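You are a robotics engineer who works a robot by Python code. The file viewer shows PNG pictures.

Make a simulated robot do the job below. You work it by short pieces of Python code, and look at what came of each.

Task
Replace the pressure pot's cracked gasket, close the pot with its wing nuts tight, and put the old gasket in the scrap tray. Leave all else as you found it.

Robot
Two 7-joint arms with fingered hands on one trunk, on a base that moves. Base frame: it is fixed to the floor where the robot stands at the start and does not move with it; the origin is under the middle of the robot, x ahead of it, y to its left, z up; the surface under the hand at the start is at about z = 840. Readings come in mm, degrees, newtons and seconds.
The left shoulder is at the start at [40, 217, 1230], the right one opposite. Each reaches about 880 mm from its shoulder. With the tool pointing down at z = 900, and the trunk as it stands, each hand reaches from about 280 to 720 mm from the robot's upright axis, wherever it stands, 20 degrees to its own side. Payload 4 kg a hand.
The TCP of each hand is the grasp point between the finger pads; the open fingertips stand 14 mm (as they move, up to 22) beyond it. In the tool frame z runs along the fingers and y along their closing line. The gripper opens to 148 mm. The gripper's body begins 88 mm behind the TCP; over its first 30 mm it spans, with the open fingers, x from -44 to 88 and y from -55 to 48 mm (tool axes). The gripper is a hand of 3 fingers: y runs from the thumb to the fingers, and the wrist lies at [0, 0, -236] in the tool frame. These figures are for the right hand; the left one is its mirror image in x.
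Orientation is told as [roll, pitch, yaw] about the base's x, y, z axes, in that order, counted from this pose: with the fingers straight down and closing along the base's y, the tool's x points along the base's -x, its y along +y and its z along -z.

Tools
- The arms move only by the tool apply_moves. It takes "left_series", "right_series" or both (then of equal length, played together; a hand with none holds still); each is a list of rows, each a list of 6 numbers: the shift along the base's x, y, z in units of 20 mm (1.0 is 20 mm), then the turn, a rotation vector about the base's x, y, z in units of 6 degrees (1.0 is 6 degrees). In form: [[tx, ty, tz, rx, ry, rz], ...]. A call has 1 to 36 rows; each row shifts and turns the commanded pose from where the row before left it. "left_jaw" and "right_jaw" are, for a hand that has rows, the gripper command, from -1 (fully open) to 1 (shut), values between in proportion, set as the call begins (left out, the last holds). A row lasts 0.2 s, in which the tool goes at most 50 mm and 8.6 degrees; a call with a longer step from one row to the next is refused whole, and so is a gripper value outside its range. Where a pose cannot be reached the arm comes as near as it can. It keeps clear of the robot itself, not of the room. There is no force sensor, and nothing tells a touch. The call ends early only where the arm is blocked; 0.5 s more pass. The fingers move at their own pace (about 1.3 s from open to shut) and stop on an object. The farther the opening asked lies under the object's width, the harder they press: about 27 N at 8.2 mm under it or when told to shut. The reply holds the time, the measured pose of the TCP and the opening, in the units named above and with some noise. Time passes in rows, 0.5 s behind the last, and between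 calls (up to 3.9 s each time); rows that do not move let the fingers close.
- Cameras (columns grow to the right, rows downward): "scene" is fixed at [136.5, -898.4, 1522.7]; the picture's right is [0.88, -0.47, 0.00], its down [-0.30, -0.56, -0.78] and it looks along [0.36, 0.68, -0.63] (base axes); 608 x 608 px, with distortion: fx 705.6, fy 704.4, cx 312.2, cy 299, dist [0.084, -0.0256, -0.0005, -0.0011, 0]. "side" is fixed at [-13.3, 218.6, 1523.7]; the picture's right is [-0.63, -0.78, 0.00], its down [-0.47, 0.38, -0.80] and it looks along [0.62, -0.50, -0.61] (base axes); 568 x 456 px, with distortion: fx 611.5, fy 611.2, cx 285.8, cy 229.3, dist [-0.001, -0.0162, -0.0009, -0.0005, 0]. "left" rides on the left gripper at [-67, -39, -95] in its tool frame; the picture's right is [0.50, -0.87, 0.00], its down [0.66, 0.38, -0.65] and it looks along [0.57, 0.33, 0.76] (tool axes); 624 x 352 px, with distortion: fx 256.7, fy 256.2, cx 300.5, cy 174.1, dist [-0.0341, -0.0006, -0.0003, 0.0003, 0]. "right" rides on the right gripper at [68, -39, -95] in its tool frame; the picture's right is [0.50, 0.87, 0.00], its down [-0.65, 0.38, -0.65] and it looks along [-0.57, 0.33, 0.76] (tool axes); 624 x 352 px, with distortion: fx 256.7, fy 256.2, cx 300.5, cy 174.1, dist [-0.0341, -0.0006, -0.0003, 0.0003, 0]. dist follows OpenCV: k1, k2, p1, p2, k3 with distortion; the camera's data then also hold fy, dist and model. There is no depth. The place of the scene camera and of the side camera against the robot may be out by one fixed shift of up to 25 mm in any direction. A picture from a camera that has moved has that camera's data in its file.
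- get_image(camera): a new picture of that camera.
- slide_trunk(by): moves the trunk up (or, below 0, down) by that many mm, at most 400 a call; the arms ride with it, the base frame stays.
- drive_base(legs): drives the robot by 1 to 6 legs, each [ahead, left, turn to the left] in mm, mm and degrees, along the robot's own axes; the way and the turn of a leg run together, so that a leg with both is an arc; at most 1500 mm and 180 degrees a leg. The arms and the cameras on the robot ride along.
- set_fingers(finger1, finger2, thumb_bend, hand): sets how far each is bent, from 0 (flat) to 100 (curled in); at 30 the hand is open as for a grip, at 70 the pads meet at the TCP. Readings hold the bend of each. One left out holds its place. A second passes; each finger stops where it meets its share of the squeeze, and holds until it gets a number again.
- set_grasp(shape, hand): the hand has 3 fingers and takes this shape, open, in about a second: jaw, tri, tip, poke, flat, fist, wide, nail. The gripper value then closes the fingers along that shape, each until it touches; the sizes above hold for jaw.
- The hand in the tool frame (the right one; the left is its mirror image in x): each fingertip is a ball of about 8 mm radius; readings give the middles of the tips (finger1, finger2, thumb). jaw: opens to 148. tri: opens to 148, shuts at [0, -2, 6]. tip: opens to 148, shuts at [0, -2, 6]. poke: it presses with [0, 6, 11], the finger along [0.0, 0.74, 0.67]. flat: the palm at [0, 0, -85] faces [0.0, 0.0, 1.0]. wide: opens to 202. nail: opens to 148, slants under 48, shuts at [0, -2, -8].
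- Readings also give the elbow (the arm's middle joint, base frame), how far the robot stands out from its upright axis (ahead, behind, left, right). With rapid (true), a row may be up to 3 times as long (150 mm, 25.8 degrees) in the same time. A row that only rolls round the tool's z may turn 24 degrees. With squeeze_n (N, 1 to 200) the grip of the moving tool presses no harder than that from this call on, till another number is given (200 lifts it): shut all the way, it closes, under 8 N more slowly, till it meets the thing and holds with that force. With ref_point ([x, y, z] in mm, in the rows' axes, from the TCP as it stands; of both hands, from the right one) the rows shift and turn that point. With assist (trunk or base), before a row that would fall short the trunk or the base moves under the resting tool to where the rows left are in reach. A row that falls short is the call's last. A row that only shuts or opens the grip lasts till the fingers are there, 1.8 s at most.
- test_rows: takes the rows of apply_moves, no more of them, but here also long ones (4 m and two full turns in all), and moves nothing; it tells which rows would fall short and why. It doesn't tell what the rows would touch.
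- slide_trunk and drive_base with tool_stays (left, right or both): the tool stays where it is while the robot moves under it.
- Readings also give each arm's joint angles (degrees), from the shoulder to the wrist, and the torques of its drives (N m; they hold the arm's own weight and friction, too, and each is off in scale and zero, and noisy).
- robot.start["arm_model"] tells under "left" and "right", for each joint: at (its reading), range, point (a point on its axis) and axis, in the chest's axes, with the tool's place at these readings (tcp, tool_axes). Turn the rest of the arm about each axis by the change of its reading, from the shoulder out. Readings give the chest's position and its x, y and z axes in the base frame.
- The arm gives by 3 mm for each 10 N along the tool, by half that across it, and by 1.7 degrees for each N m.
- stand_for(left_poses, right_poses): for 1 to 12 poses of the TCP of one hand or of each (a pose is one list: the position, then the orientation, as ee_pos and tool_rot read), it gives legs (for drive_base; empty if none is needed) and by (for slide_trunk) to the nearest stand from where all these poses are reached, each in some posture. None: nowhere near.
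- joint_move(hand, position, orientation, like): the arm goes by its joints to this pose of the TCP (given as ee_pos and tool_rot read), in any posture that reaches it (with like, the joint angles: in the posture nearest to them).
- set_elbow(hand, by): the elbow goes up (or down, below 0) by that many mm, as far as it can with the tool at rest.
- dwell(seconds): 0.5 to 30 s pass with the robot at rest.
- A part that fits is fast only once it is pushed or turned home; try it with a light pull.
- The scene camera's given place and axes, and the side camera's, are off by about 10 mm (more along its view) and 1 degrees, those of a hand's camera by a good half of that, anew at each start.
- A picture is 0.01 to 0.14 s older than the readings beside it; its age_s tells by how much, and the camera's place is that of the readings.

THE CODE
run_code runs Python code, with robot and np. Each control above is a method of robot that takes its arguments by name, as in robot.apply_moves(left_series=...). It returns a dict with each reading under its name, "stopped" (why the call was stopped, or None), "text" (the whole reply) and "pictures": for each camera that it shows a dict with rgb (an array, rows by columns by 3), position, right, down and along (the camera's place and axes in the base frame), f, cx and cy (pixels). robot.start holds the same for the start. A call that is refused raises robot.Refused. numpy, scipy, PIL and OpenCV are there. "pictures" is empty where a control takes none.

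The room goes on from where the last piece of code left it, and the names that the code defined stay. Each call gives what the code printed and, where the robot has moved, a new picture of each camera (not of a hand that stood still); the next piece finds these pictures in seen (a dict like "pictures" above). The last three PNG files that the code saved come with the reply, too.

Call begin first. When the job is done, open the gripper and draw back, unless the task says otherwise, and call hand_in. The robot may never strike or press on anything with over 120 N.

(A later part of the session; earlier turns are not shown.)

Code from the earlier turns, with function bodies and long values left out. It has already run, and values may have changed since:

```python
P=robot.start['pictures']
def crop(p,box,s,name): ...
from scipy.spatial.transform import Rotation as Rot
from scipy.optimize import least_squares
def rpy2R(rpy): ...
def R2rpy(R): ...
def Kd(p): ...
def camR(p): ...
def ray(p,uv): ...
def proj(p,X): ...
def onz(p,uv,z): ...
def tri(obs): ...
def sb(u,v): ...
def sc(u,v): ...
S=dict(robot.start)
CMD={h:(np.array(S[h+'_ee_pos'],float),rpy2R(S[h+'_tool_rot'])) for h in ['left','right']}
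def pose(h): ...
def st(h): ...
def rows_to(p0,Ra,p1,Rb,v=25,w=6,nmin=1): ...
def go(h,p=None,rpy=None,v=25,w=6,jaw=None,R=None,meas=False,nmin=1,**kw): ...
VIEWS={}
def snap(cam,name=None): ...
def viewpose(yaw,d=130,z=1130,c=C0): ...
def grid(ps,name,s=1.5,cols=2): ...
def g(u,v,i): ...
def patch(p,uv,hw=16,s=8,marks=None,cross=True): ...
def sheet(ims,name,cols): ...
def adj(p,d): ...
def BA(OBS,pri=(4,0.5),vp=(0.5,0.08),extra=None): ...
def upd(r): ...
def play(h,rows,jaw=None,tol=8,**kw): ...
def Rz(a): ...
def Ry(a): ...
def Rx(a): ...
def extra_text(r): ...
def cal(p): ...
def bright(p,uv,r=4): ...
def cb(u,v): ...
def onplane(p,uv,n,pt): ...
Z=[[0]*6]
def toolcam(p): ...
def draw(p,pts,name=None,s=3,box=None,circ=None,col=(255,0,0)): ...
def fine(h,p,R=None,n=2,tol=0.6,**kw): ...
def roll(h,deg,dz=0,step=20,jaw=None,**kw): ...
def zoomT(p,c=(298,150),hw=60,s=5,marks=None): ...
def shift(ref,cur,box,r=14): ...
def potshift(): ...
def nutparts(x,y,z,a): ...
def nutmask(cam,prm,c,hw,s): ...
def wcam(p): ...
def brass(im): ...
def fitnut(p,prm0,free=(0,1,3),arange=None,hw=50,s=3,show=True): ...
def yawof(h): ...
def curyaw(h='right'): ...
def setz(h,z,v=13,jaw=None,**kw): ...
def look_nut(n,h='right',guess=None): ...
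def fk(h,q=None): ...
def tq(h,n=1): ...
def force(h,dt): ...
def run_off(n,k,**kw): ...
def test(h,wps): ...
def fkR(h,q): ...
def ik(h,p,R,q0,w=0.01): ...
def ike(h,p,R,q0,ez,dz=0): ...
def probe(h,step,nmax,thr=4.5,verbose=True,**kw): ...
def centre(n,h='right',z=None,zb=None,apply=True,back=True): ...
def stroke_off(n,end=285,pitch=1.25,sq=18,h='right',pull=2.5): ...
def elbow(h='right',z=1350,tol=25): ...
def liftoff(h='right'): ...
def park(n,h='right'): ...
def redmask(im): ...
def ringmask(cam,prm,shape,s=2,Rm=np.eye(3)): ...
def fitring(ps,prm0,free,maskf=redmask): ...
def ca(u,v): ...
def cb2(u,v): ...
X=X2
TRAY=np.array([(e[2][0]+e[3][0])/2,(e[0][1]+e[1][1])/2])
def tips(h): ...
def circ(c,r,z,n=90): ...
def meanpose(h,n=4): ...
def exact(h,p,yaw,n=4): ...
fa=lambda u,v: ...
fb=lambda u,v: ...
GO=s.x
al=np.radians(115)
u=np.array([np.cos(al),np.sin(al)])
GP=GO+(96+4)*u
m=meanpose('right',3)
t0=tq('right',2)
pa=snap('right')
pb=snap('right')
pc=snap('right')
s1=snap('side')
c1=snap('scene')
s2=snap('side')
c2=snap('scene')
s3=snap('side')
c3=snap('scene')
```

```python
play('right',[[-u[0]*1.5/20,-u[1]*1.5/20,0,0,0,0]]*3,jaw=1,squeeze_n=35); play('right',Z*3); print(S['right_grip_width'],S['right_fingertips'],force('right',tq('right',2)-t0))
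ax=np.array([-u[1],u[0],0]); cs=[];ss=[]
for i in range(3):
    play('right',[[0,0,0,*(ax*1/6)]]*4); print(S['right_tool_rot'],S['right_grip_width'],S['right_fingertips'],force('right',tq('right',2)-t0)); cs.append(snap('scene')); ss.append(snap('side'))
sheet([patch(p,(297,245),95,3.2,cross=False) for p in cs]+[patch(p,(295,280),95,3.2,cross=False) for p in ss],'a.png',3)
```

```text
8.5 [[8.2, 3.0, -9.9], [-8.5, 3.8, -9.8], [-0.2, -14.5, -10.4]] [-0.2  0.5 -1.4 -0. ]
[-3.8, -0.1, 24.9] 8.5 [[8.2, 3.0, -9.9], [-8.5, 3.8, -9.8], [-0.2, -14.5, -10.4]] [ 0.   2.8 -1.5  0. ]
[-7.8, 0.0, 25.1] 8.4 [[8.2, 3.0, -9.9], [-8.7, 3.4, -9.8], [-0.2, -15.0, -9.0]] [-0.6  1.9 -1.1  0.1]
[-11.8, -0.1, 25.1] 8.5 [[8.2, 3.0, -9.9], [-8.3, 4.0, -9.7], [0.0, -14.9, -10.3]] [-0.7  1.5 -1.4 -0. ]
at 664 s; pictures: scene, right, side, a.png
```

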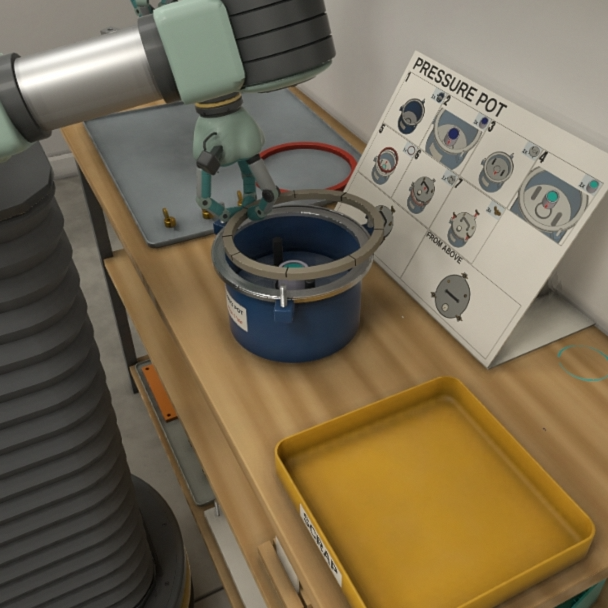

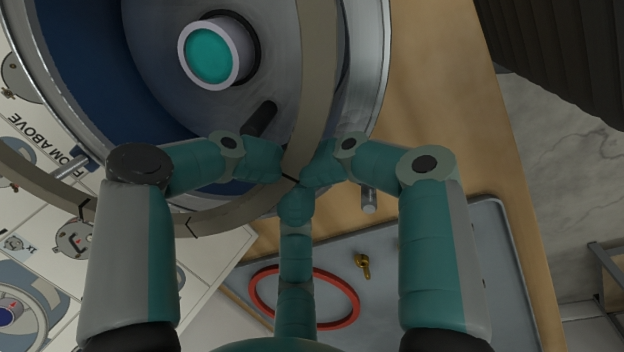

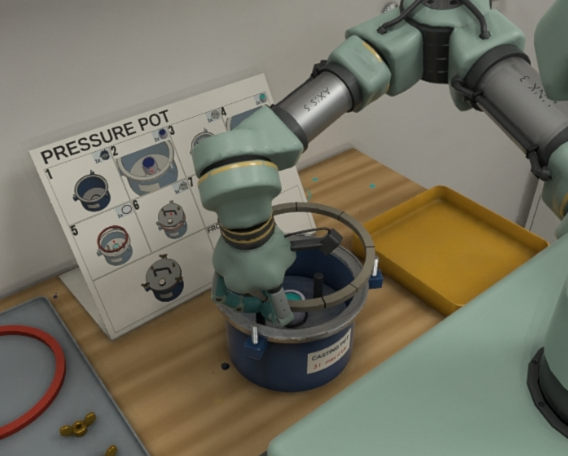

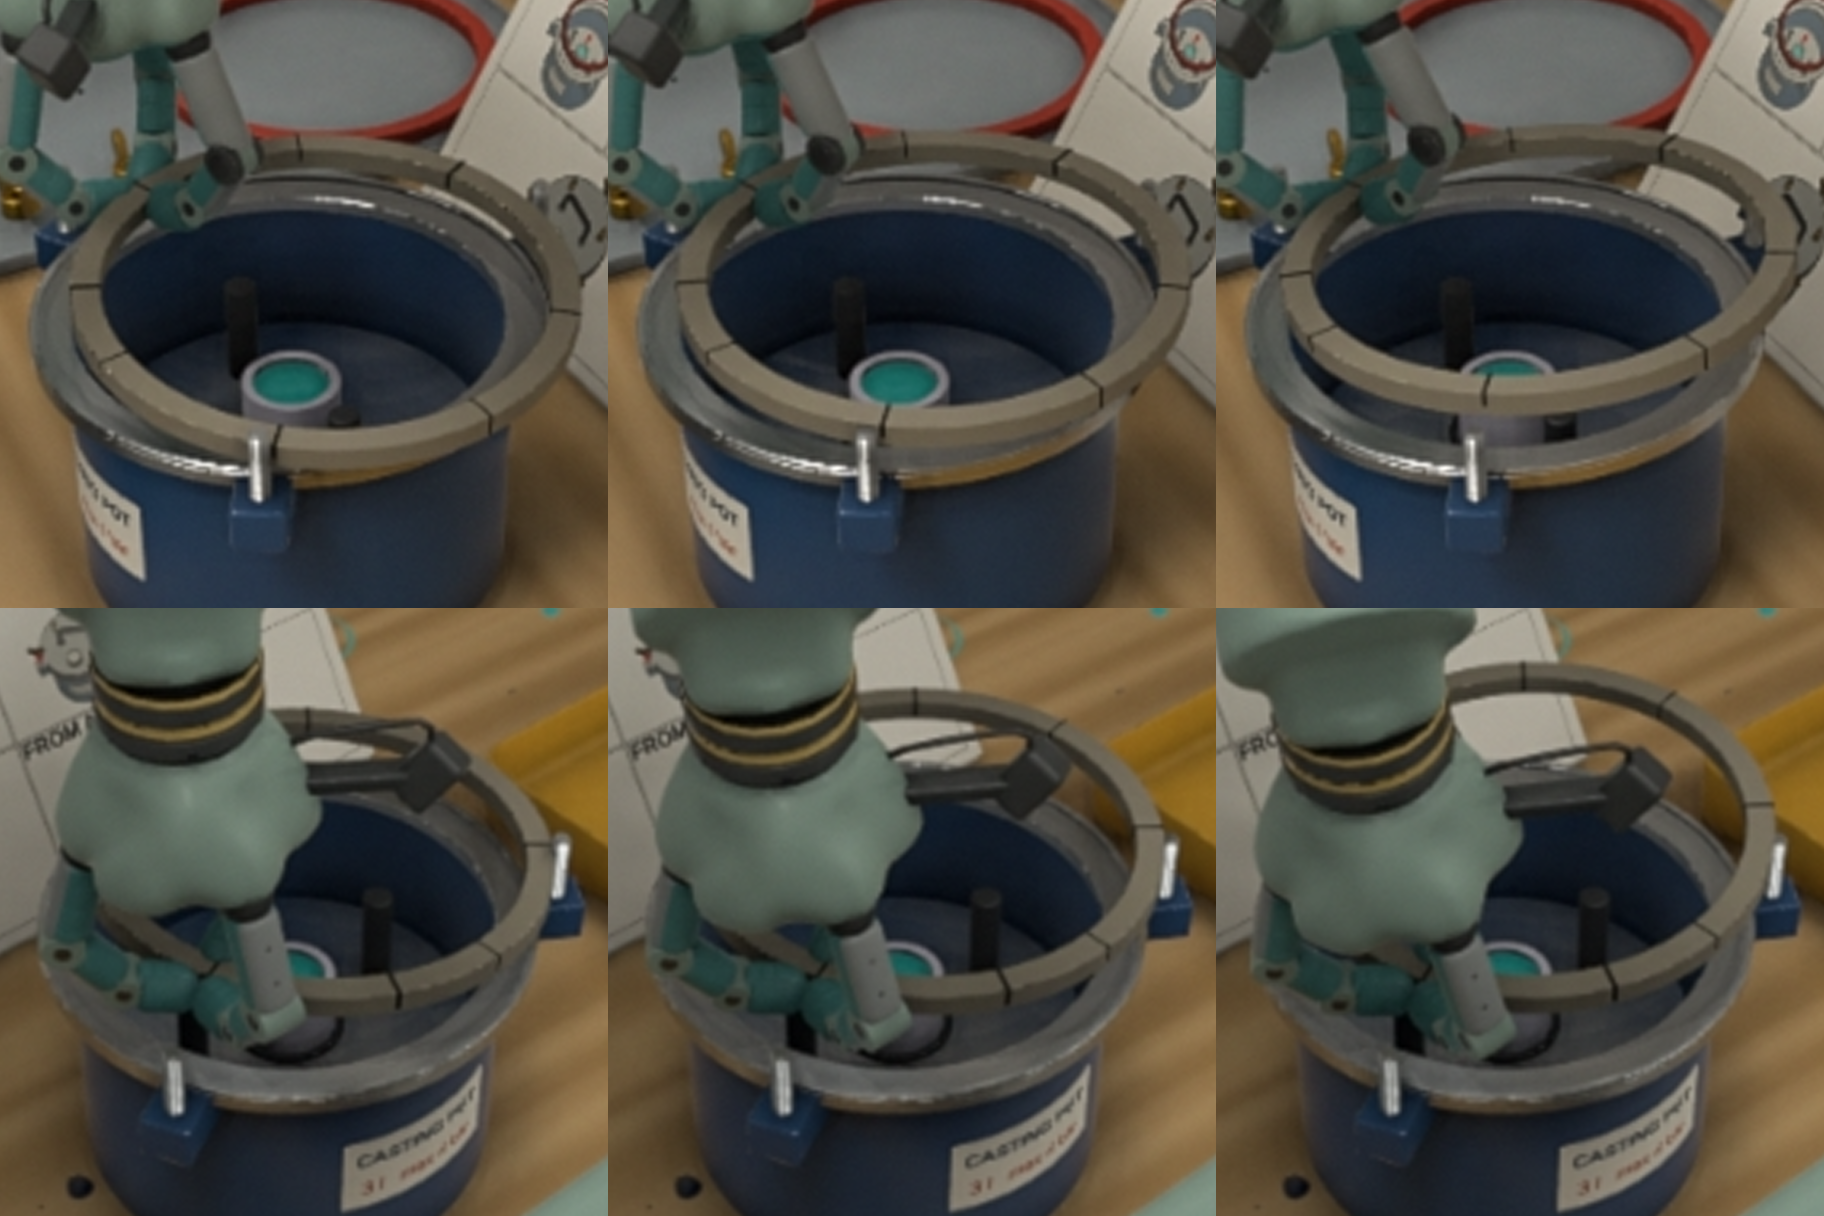

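```python
pa=snap('right')
play('right',[[0,0,4/20,0,0,0]]*10); upd(robot.dwell(seconds=3)); pb=snap('right')
print('creep',shift(pa,pb,(180,212,205,240)),shift(pa,pb,(72,196,96,224)))
s=snap('side','oldring_side'); c=snap('scene','oldring_scene')
FIX={'side':[(X['R'],sc(836,307)),(X['L'],sc(289,603)),(X['F'],sc(228,155)),(X['G'],sc(600,429)),(np.r_[517.5,139.5,855],(78.5,428.5))],
     'scene':[(X['R'],sb(417,705)),(X['L'],sb(140,333)),(X['F'],sb(817,355)),(X['G'],sb(239,469)),(np.r_[385.6,141,855],(169.5,220.5)),(np.r_[TRAY[0]+123,TRAY[1]+123,878]+[-5,-5,0],(449,377.5)),(np.r_[TRAY[0]-123,TRAY[1]+123,878]+[5,-5,0],(277,445))]}
DF={}
for k in FIX:
    Xs=np.array([a for a,b in FIX[k]]); us=np.array([b for a,b in FIX[k]]); wt=np.array([.5]*4+[1.5]*(len(us)-4))[:,None]
    o=least_squares(lambda d:np.r_[((proj(adj(P[k],d),Xs)-us)/wt).ravel(),d[:3]/18,d[3:]/1.],np.zeros(6)); DF[k]=o.x; print(k,o.x,(proj(adj(P[k],o.x),Xs)-us).ravel())
def fcal(p): return adj(p,DF[p['cam']])
sheet([patch(s,(300,240),110,4,cross=False),patch(c,(305,215),110,4,cross=False)],'a.png',2); st('right')
```

```text
creep [0.1 0.  0.9] [ 0.2 -0.   0.7]
side [ -5.3  -0.1 -11.7  -0.3   0.1   0.2] [-0.4 -0.3  0.   0.4  0.5  0.1  0.1 -0.2 -1.8 -0.4]
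scene [-3.6 -7.3 28.2  0.2  0.9  0.3] [-0.1 -1.1  0.9 -0.1 -0.9 -0.1  0.2  0.9 -1.4 -1.5  1.4  1.4 -0.2  3.7]
right t 669.7 pos [433.9, -101.7, 1024.4] rot [-11.8, -0.2, 25.1] w 8.5 q [109.4, 22.0, -108.6, 115.8, -114.5, 100.0, 124.4] tq [21.19, 0.01, 4.98, -1.45, -0.17, 0.22, 0.02]
at 670 s; pictures: scene, right, side, a.png
```

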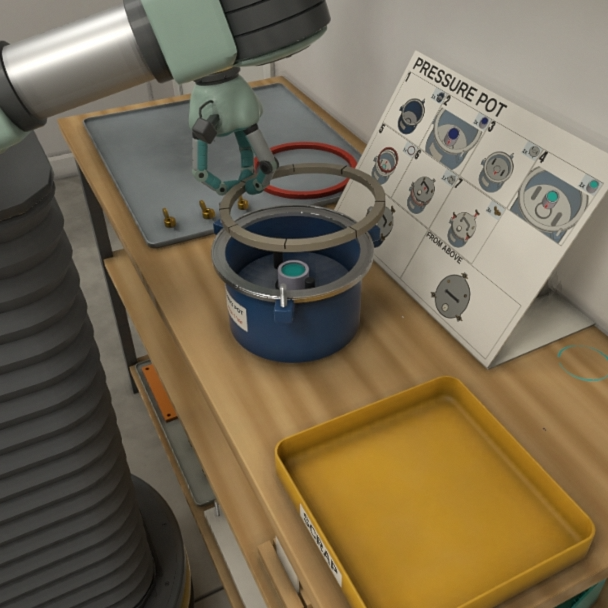

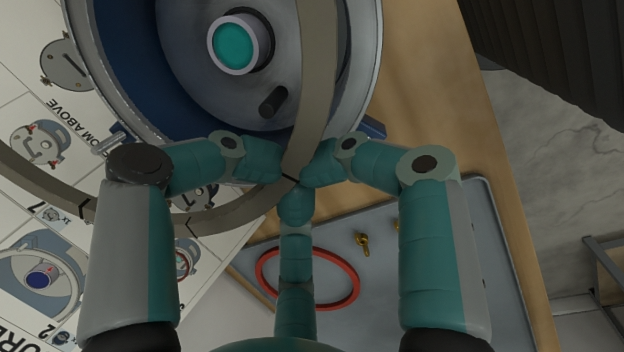

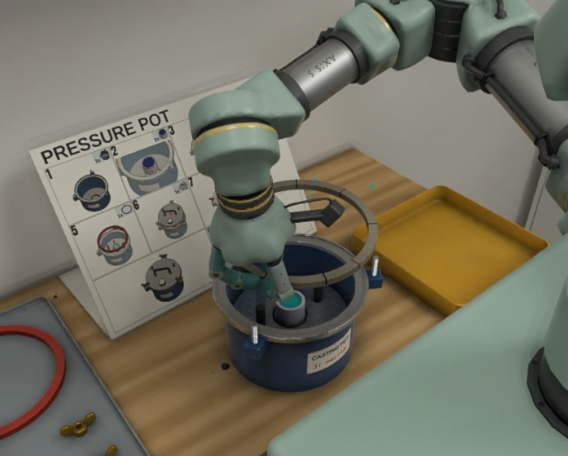

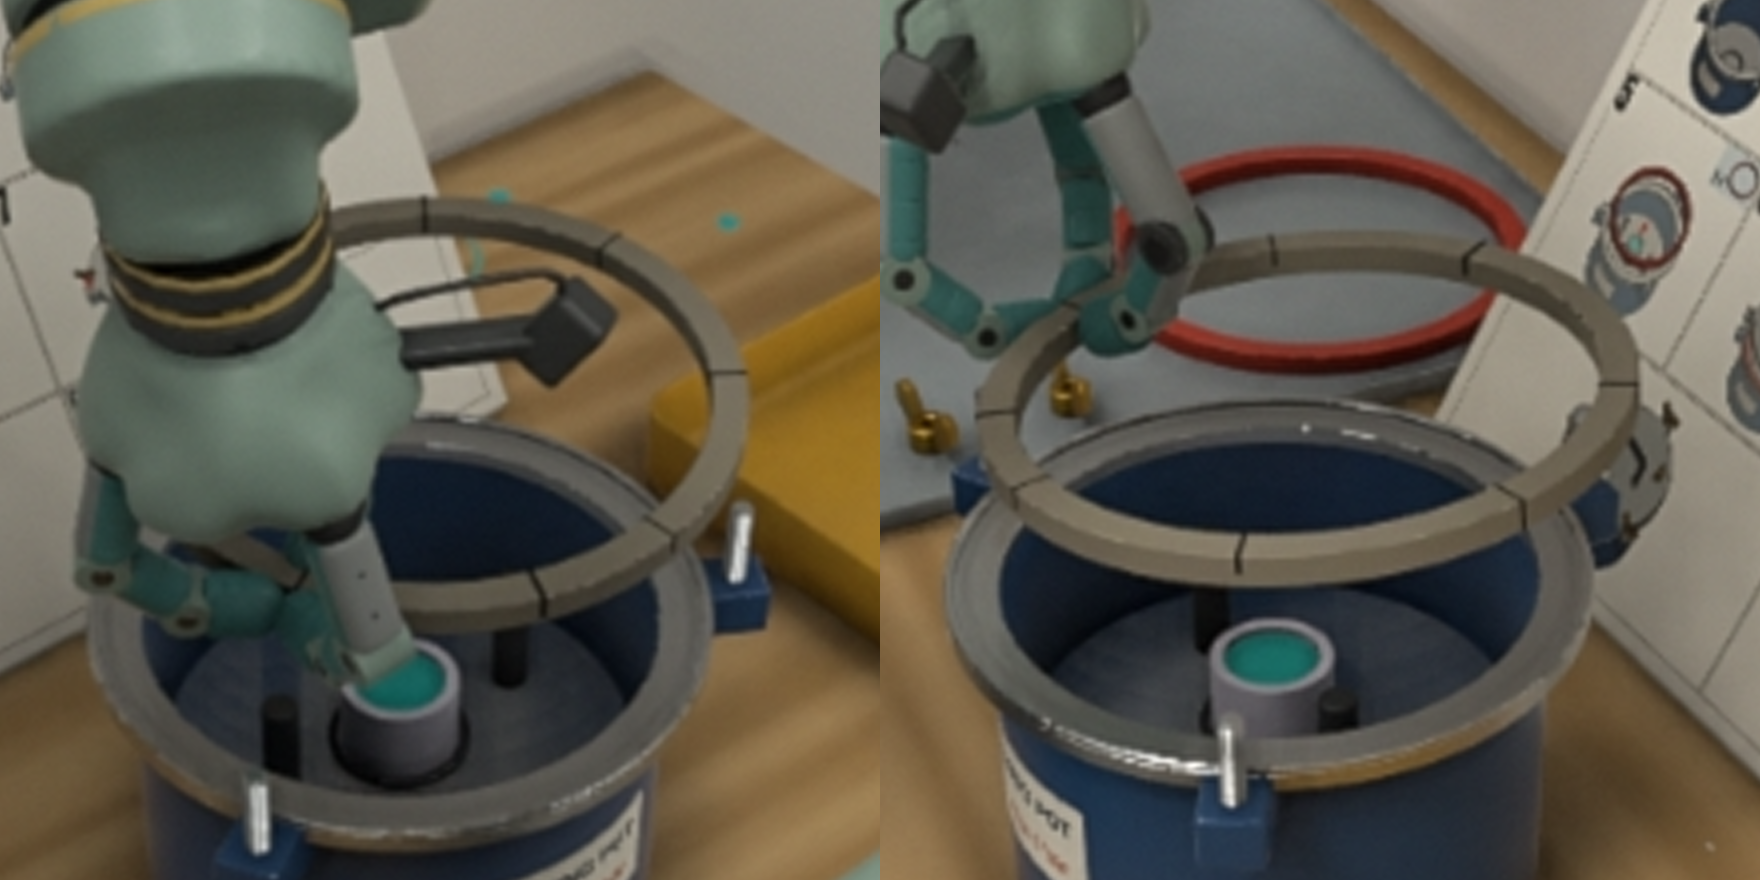

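```python
s=fcal(VIEWS['oldring_side']);c=fcal(VIEWS['oldring_scene']); pts=[]
for a,b in [((424,197),(1639,384)),((620,234),(1525,504)),((747,372),(1238,557)),((676,541),(1014,487)),((543,593),(978,414))]:
    x,e=tri([(s,(190+a[0]/4,130+a[1]/4)),(c,(195+(b[0]-880)/4,105+b[1]/4))]); print(x,e); pts.append(x)
pts=np.array(pts); cen=pts.mean(0); n=np.linalg.svd(pts-cen)[2][2]; n*=np.sign(n[2]); 
o=least_squares(lambda c:np.r_[np.linalg.norm(pts-c,axis=1)-102,(c-cen)@n*3],cen+[-10,30,0]); RC=o.x; print(n*100,RC,o.fun)
pt,Rt=pose('right'); RCt=Rt.T@(RC-pt); nt=Rt.T@n; print('in tool',RCt,nt*100)
def level_R(nt,Rcur,yaw_extra=0):
    nn=Rcur@nt; ax=np.cross(nn,[0,0,1.]); an=np.arcsin(np.linalg.norm(ax))
    return Rz(yaw_extra)@Rot.from_rotvec(ax/np.linalg.norm(ax)*an).as_matrix()@Rcur
Rg=level_R(nt,Rt,20); print(R2rpy(Rg))
def tcp_for(c,R): return np.array(c,float)-R@RCt
print(test('right',[(tcp_for([*TRAY,1045],Rg),Rg),(tcp_for([*TRAY,853],Rg),Rg)]))
go('right',tcp_for([*TRAY,1045],Rg),R=Rg,v=15,w=3); st('right'); print(S['right_elbow'])
go('right',tcp_for([*TRAY,905],Rg),R=Rg,v=15); st('right'); print(S['right_elbow'])
```

```text
[ 556.8 -254.8 1056.9] [0.9 0.9]
[ 494.9 -293.9 1056.2] [0.5 0.5]
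[ 413.  -274.2 1051.8] [0.7 0.7]
[ 372.8 -202.2 1044.4] [1.5 1.5]
[ 380.5 -155.4 1042.5] [0.3 0.3]
[-4.7  6.3 99.7] [ 474.9 -193.9 1049.1] [ 0.4  0.2 -0.5  0.5  0.1 -0. ]
in tool [   1.9 -103.8   -3.6] [  1.2 -12.8 -99.2]
[-7.4  0.7 45.1]
every row is in reach
right fingertips at the last pose, as now bent (base frame): [[375.0, -449.0, 844.0], [386.0, -437.0, 843.0], [394.0, -456.0, 846.0]]
right t 675.6 pos [384.3, -447.3, 1025.7] rot [-7.6, 0.8, 45.0] w 8.4 q [125.1, 79.7, -123.6, 119.8, -125.8, 106.3, 49.7] tq [10.6, -6.63, 5.69, -1.2, -0.2, -0.29, 0.12]
[125.0, -572.1, 1266.9]
right t 678.1 pos [384.2, -448.7, 886.5] rot [-7.4, 0.9, 45.4] w 8.4 q [102.4, 77.3, -125.2, 116.9, -129.7, 81.0, 64.8] tq [11.47, -2.9, 4.88, 0.53, -0.43, -0.17, 0.06]
[149.2, -569.3, 1228.2]
at 678 s; pictures: scene, right, side
```

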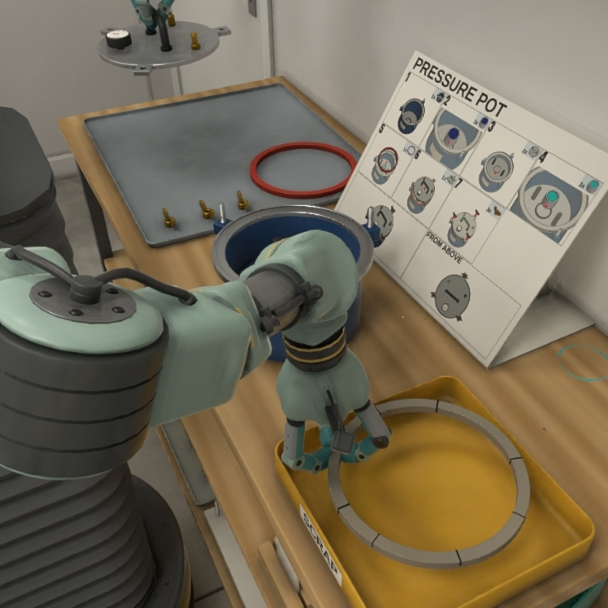

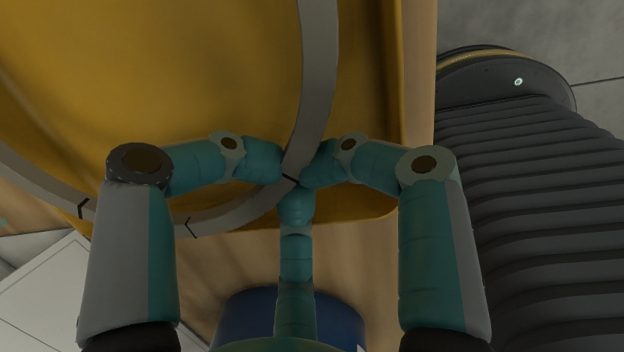

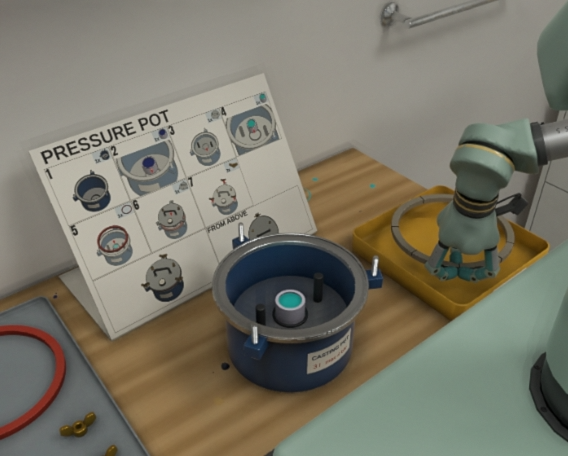

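```python
play('right',[[4.5/20,-4.5/20,0,0,0,0]]*2)
t0=tq('right',2)
for i in range(3):
    play('right',[[0,0,-5/20,0,0,0]]*2); print(S['right_ee_pos'],force('right',tq('right')-t0))
out=probe('right',-2,8,thr=2.5)
a=snap('scene');b=snap('right'); sheet([patch(a,(420,490),150,3,cross=False),patch(b,(330,160),150,3,cross=False)],'a.png',2)
```

```text
[392.3, -457.0, 876.0] [-0.7  0.3  1.4  0. ]
[392.9, -455.5, 866.4] [-0.3  0.2  1.3  0. ]
[392.4, -457.1, 855.5] [-0.3  0.3  1.1  0. ]
[[854.1 851.3  -0.1  -0.7   1. ]
 [852.1 851.4   0.4  -0.8   2.5]
 [850.1 849.3   0.5  -1.1   3.9]]
at 684 s; pictures: scene, right, side, a.png
```

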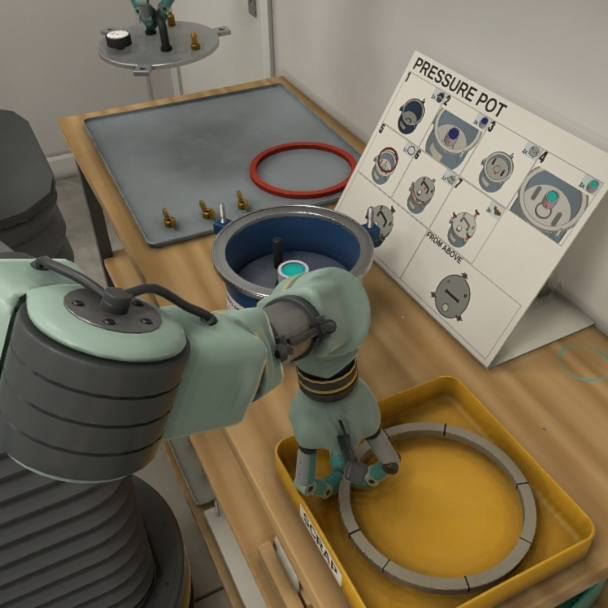

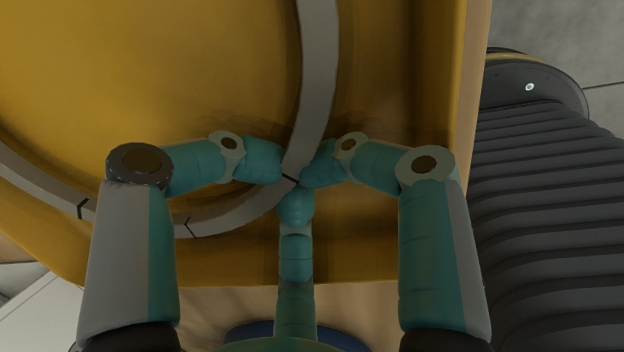

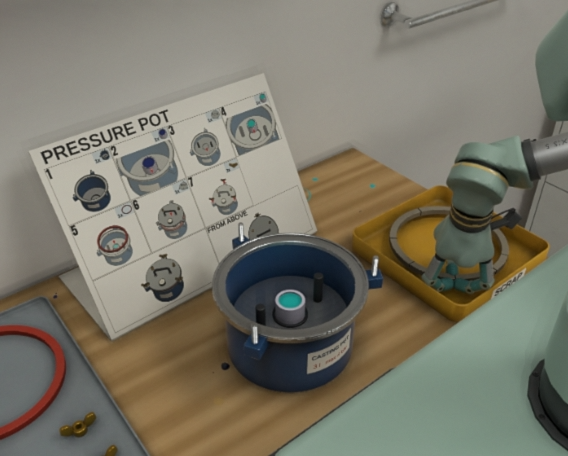

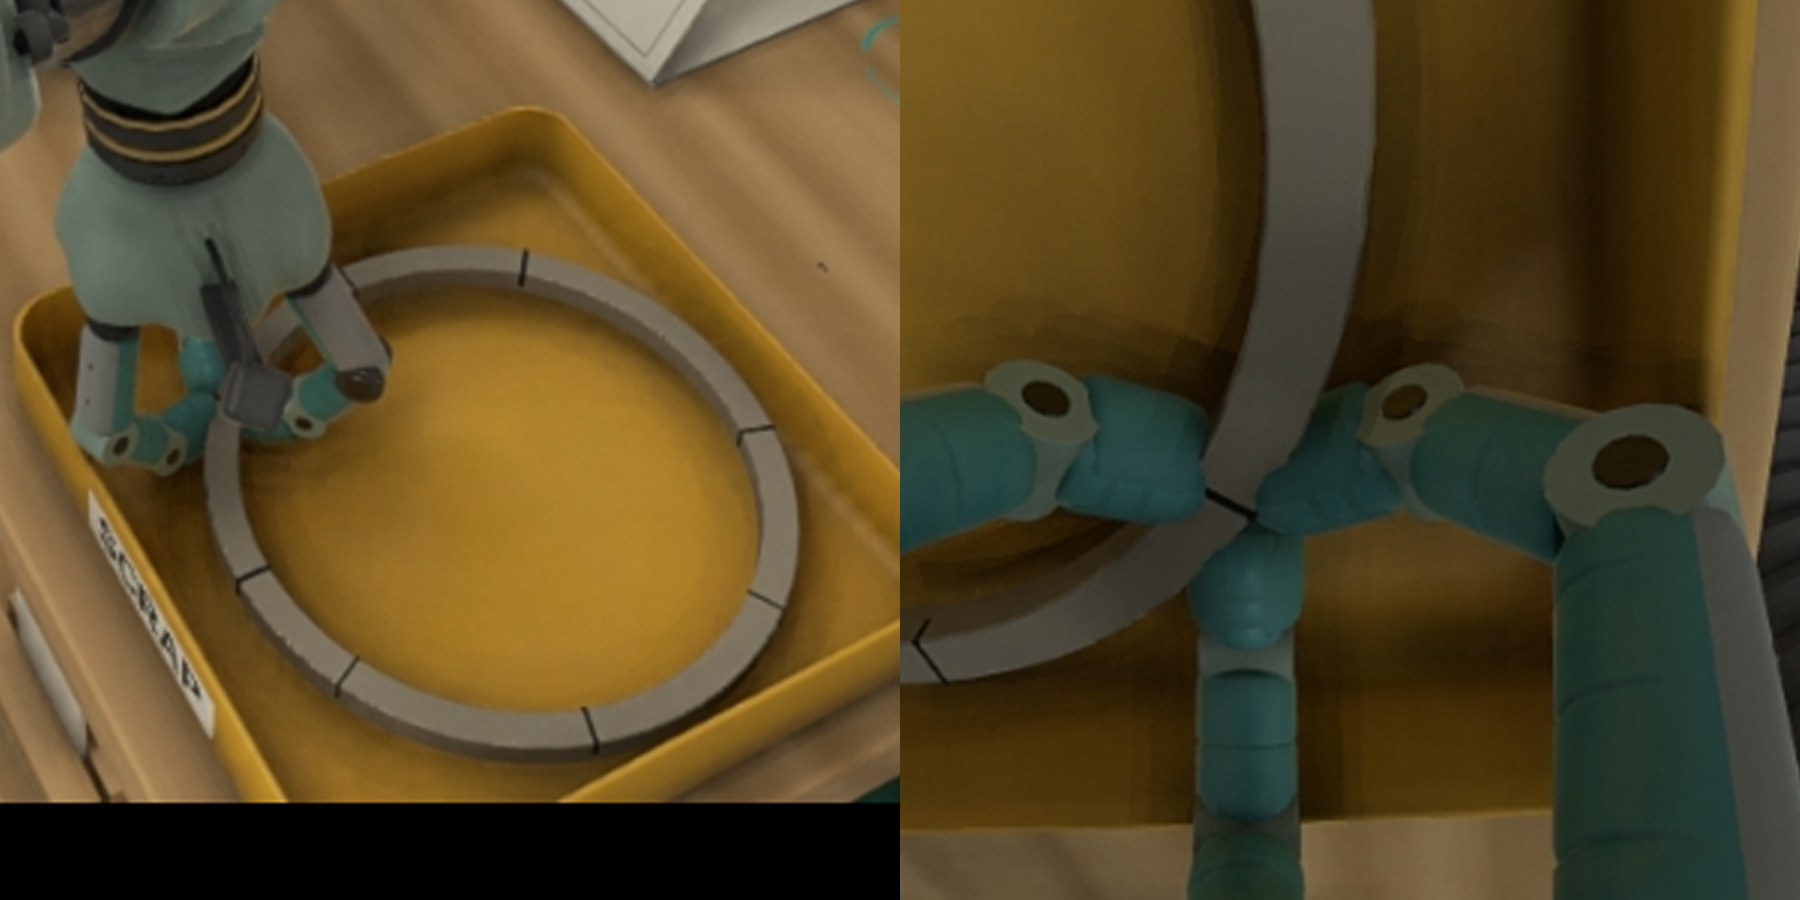

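```python
play('right',[[0,0,2/20,0,0,0]]); t0=tq('right',2)
u2=np.array([np.cos(np.radians(135)),np.sin(np.radians(135))]); ax2=np.array([-u2[1],u2[0],0])
play('right',[[0.4/20,0,0,*(-ax2*1/6)]]*5); print(S['right_ee_pos'],S['right_tool_rot'],force('right',tq('right',2)-t0))
out=probe('right',-1.5,5,thr=2.5)
play('right',[[0,0,1.5/20,0,0,0]])
play('right',Z*2,jaw=1-2*27/148); print(S['right_grip_width'],force('right',tq('right',2)-t0))
play('right',[[0,0,4/20,0,0,0]]*6); play('right',[[0,0,15/20,0,0,0]]*6)
a=snap('scene'); print(shift(P['scene'],a,(430,368,470,390)),shift(P['scene'],a,(298,510,345,585)))
```

```text
[393.9, -456.6, 848.7] [-2.8, 0.9, 45.6] [ 0.3  1.3 -3.5  0. ]
[[849.1 846.5   1.   -1.3   0.2]
 [847.6 845.7   0.1  -1.1   0.8]
 [846.1 844.5  -0.1  -1.    1.9]
 [844.6 841.4  -0.4  -0.7   1.7]
 [843.1 841.   -0.4  -0.7   5.5]]
31.3 [1.  1.  3.6 0.1]
[-5.6 -3.8  1. ] [-10.2  -7.9   0.8]
at 697 s; pictures: scene, right, side
```

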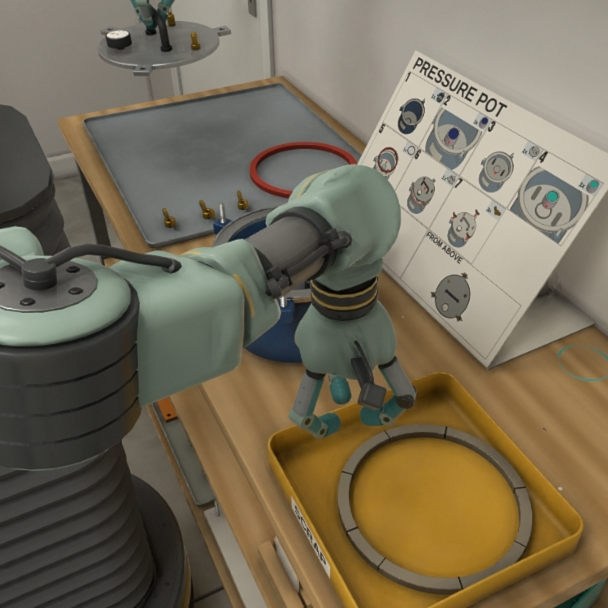

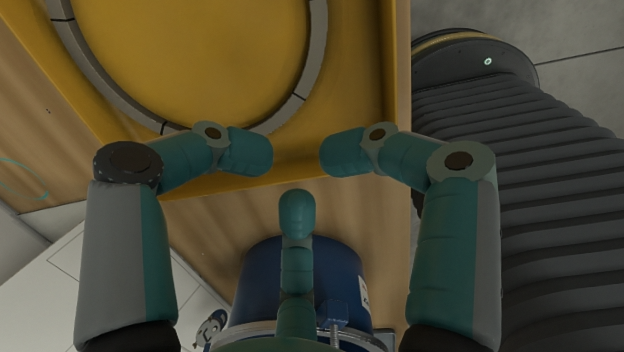

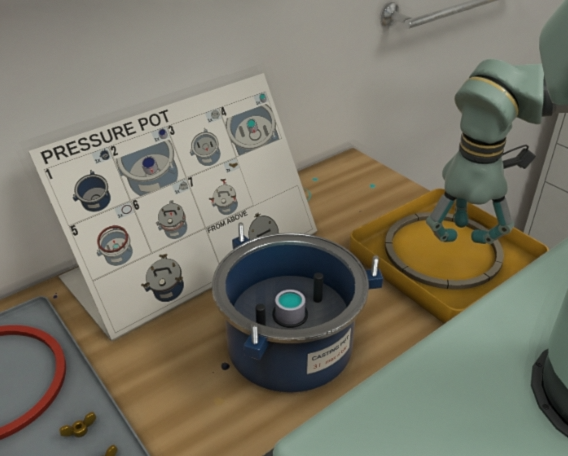

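```python
go('right',[420,-440,1120],[0,0,60],v=20); upd(robot.set_grasp(shape='jaw',hand='right'))
snap('left','lid_before_down'); st('left')
LP=np.array([455,445.])
go('left',[*LP,CMD['left'][0][2]],v=15); go('left',[*LP,960],v=15); go('left',[*LP,912],v=8); st('left'); print(S['left_elbow'])
out=probe('left',-2,12,thr=7)
```

```text
left t 700.0 pos [471.1, 379.7, 1103.5] rot [0.3, 0.1, 89.0] w 4.7 q [110.9, 61.3, -98.0, 98.3, -120.8, 122.4, -6.0] tq [15.63, -4.1, 10.59, -1.72, -0.17, -0.17, -0.04]
left t 706.0 pos [454.8, 446.4, 910.7] rot [0.3, 0.1, 89.0] w 4.6 q [85.9, 69.0, -98.7, 96.4, -120.6, 92.8, -0.8] tq [14.75, 1.04, 10.45, -0.13, -0.14, -0.13, -0.11]
[200.2, 545.3, 1209.0]
[[908.  907.7   0.1  -0.   -0.6]
 [906.  905.1  -0.6   0.2   0.5]
 [904.  904.4  -0.5   0.    0.3]
 [902.  901.    0.6  -0.5  -1. ]
 [900.  899.8   0.4  -0.7  -0.9]
 [898.  899.4  -0.2  -0.   -0.6]
 [896.  895.7   0.1  -0.2  -0.9]
 [894.  894.1  -0.3   0.1   1. ]
 [892.  891.9  -0.2  -0.1   1.7]
 [890.  891.7   1.2   0.1   2.6]
 [888.  890.3   0.6   0.1   5.3]
 [886.  889.4  -0.3   0.9   7. ]]
at 714 s; pictures: scene, right, left, side
```

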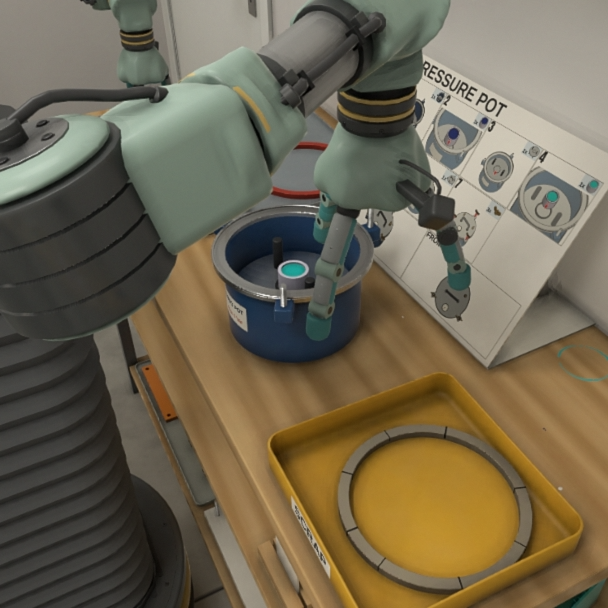

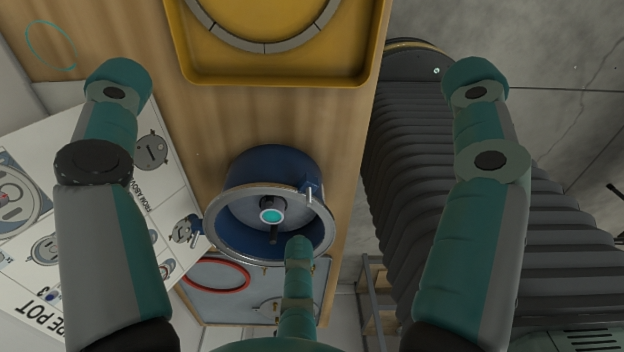

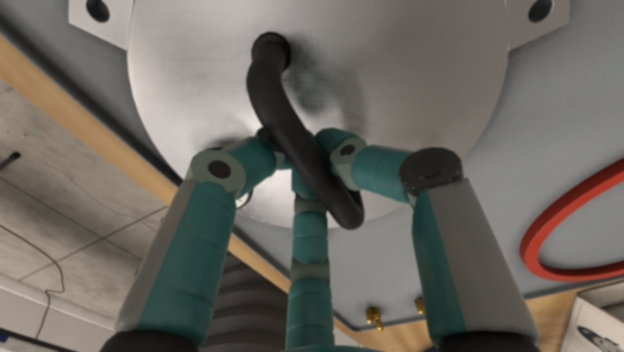

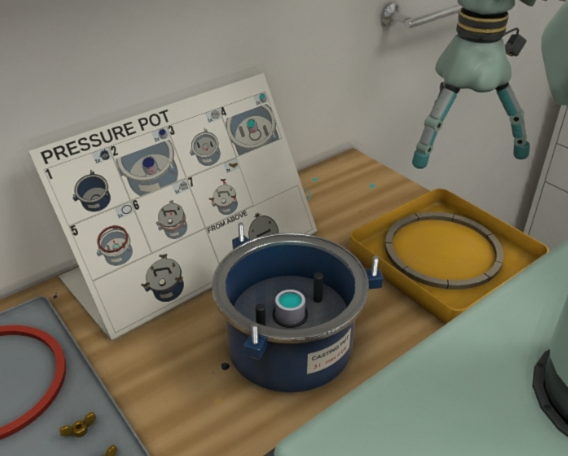

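```python
play('left',[[0,0,-1/20,0,0,0]]); play('left',Z*2,jaw=0.2); st('left'); snap('left','lidrest0')
play('left',[[0,0,10/20,0,0,0]]*4); play('left',[[0,0,20/20,0,0,0]]*4); play('left',Z,jaw=-1)
ks=[]
for i,(p,yaw) in enumerate([((530,500,1040),89),((470,545,1020),150),((370,470,1030),210),((520,270,1020),190),((560,330,1000),140)]):
    go('left',p,[0,0,yaw],w=8); upd(robot.dwell(seconds=.5)); st('left'); snap('left','L%d'%i); ks.append('L%d'%i)
grid([VIEWS[k] for k in ks+['lidrest0']],'a.png')
```

```text
left t 716.3 pos [455.4, 445.6, 885.2] rot [0.2, 0.1, 89.0] w 59.3 q [82.0, 68.1, -98.5, 95.2, -120.5, 88.6, 1.0] tq [9.93, 1.83, 7.1, -0.37, -0.06, -0.22, -0.13]
left t 722.0 pos [530.8, 500.7, 1041.0] rot [0.1, -0.1, 89.0] w 147.4 q [103.9, 59.1, -103.6, 68.9, -118.8, 110.8, -27.8] tq [12.52, -3.56, 6.81, -0.99, -0.1, -0.16, -0.06]
left t 724.5 pos [471.5, 547.3, 1020.3] rot [0.2, -0.3, 149.9] w 147.4 q [99.1, 70.6, -97.1, 77.7, -124.2, 112.6, 30.0] tq [10.87, -2.34, 7.08, -0.75, -0.1, -0.06, -0.1]
left t 727.0 pos [371.6, 471.5, 1029.5] rot [-0.2, -0.2, -150.2] w 147.4 q [94.5, 83.3, -87.0, 111.7, -127.4, 119.4, 107.7] tq [6.69, -0.91, 7.45, -0.89, -0.1, -0.06, -0.11]
left t 730.5 pos [519.2, 270.7, 1020.3] rot [-0.1, -0.3, -170.3] w 147.4 q [91.3, 46.5, -86.7, 95.9, -127.0, 115.4, 110.8] tq [14.58, 0.07, 7.34, -0.06, -0.14, -0.04, -0.07]
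left t 732.8 pos [561.3, 329.2, 999.3] rot [-0.1, -0.4, 140.1] w 147.4 q [94.2, 46.8, -95.6, 81.7, -121.0, 106.8, 50.9] tq [15.09, -0.25, 7.22, -0.56, -0.09, -0.1, 0.03]
at 733 s; pictures: scene, left, side, a.png
```

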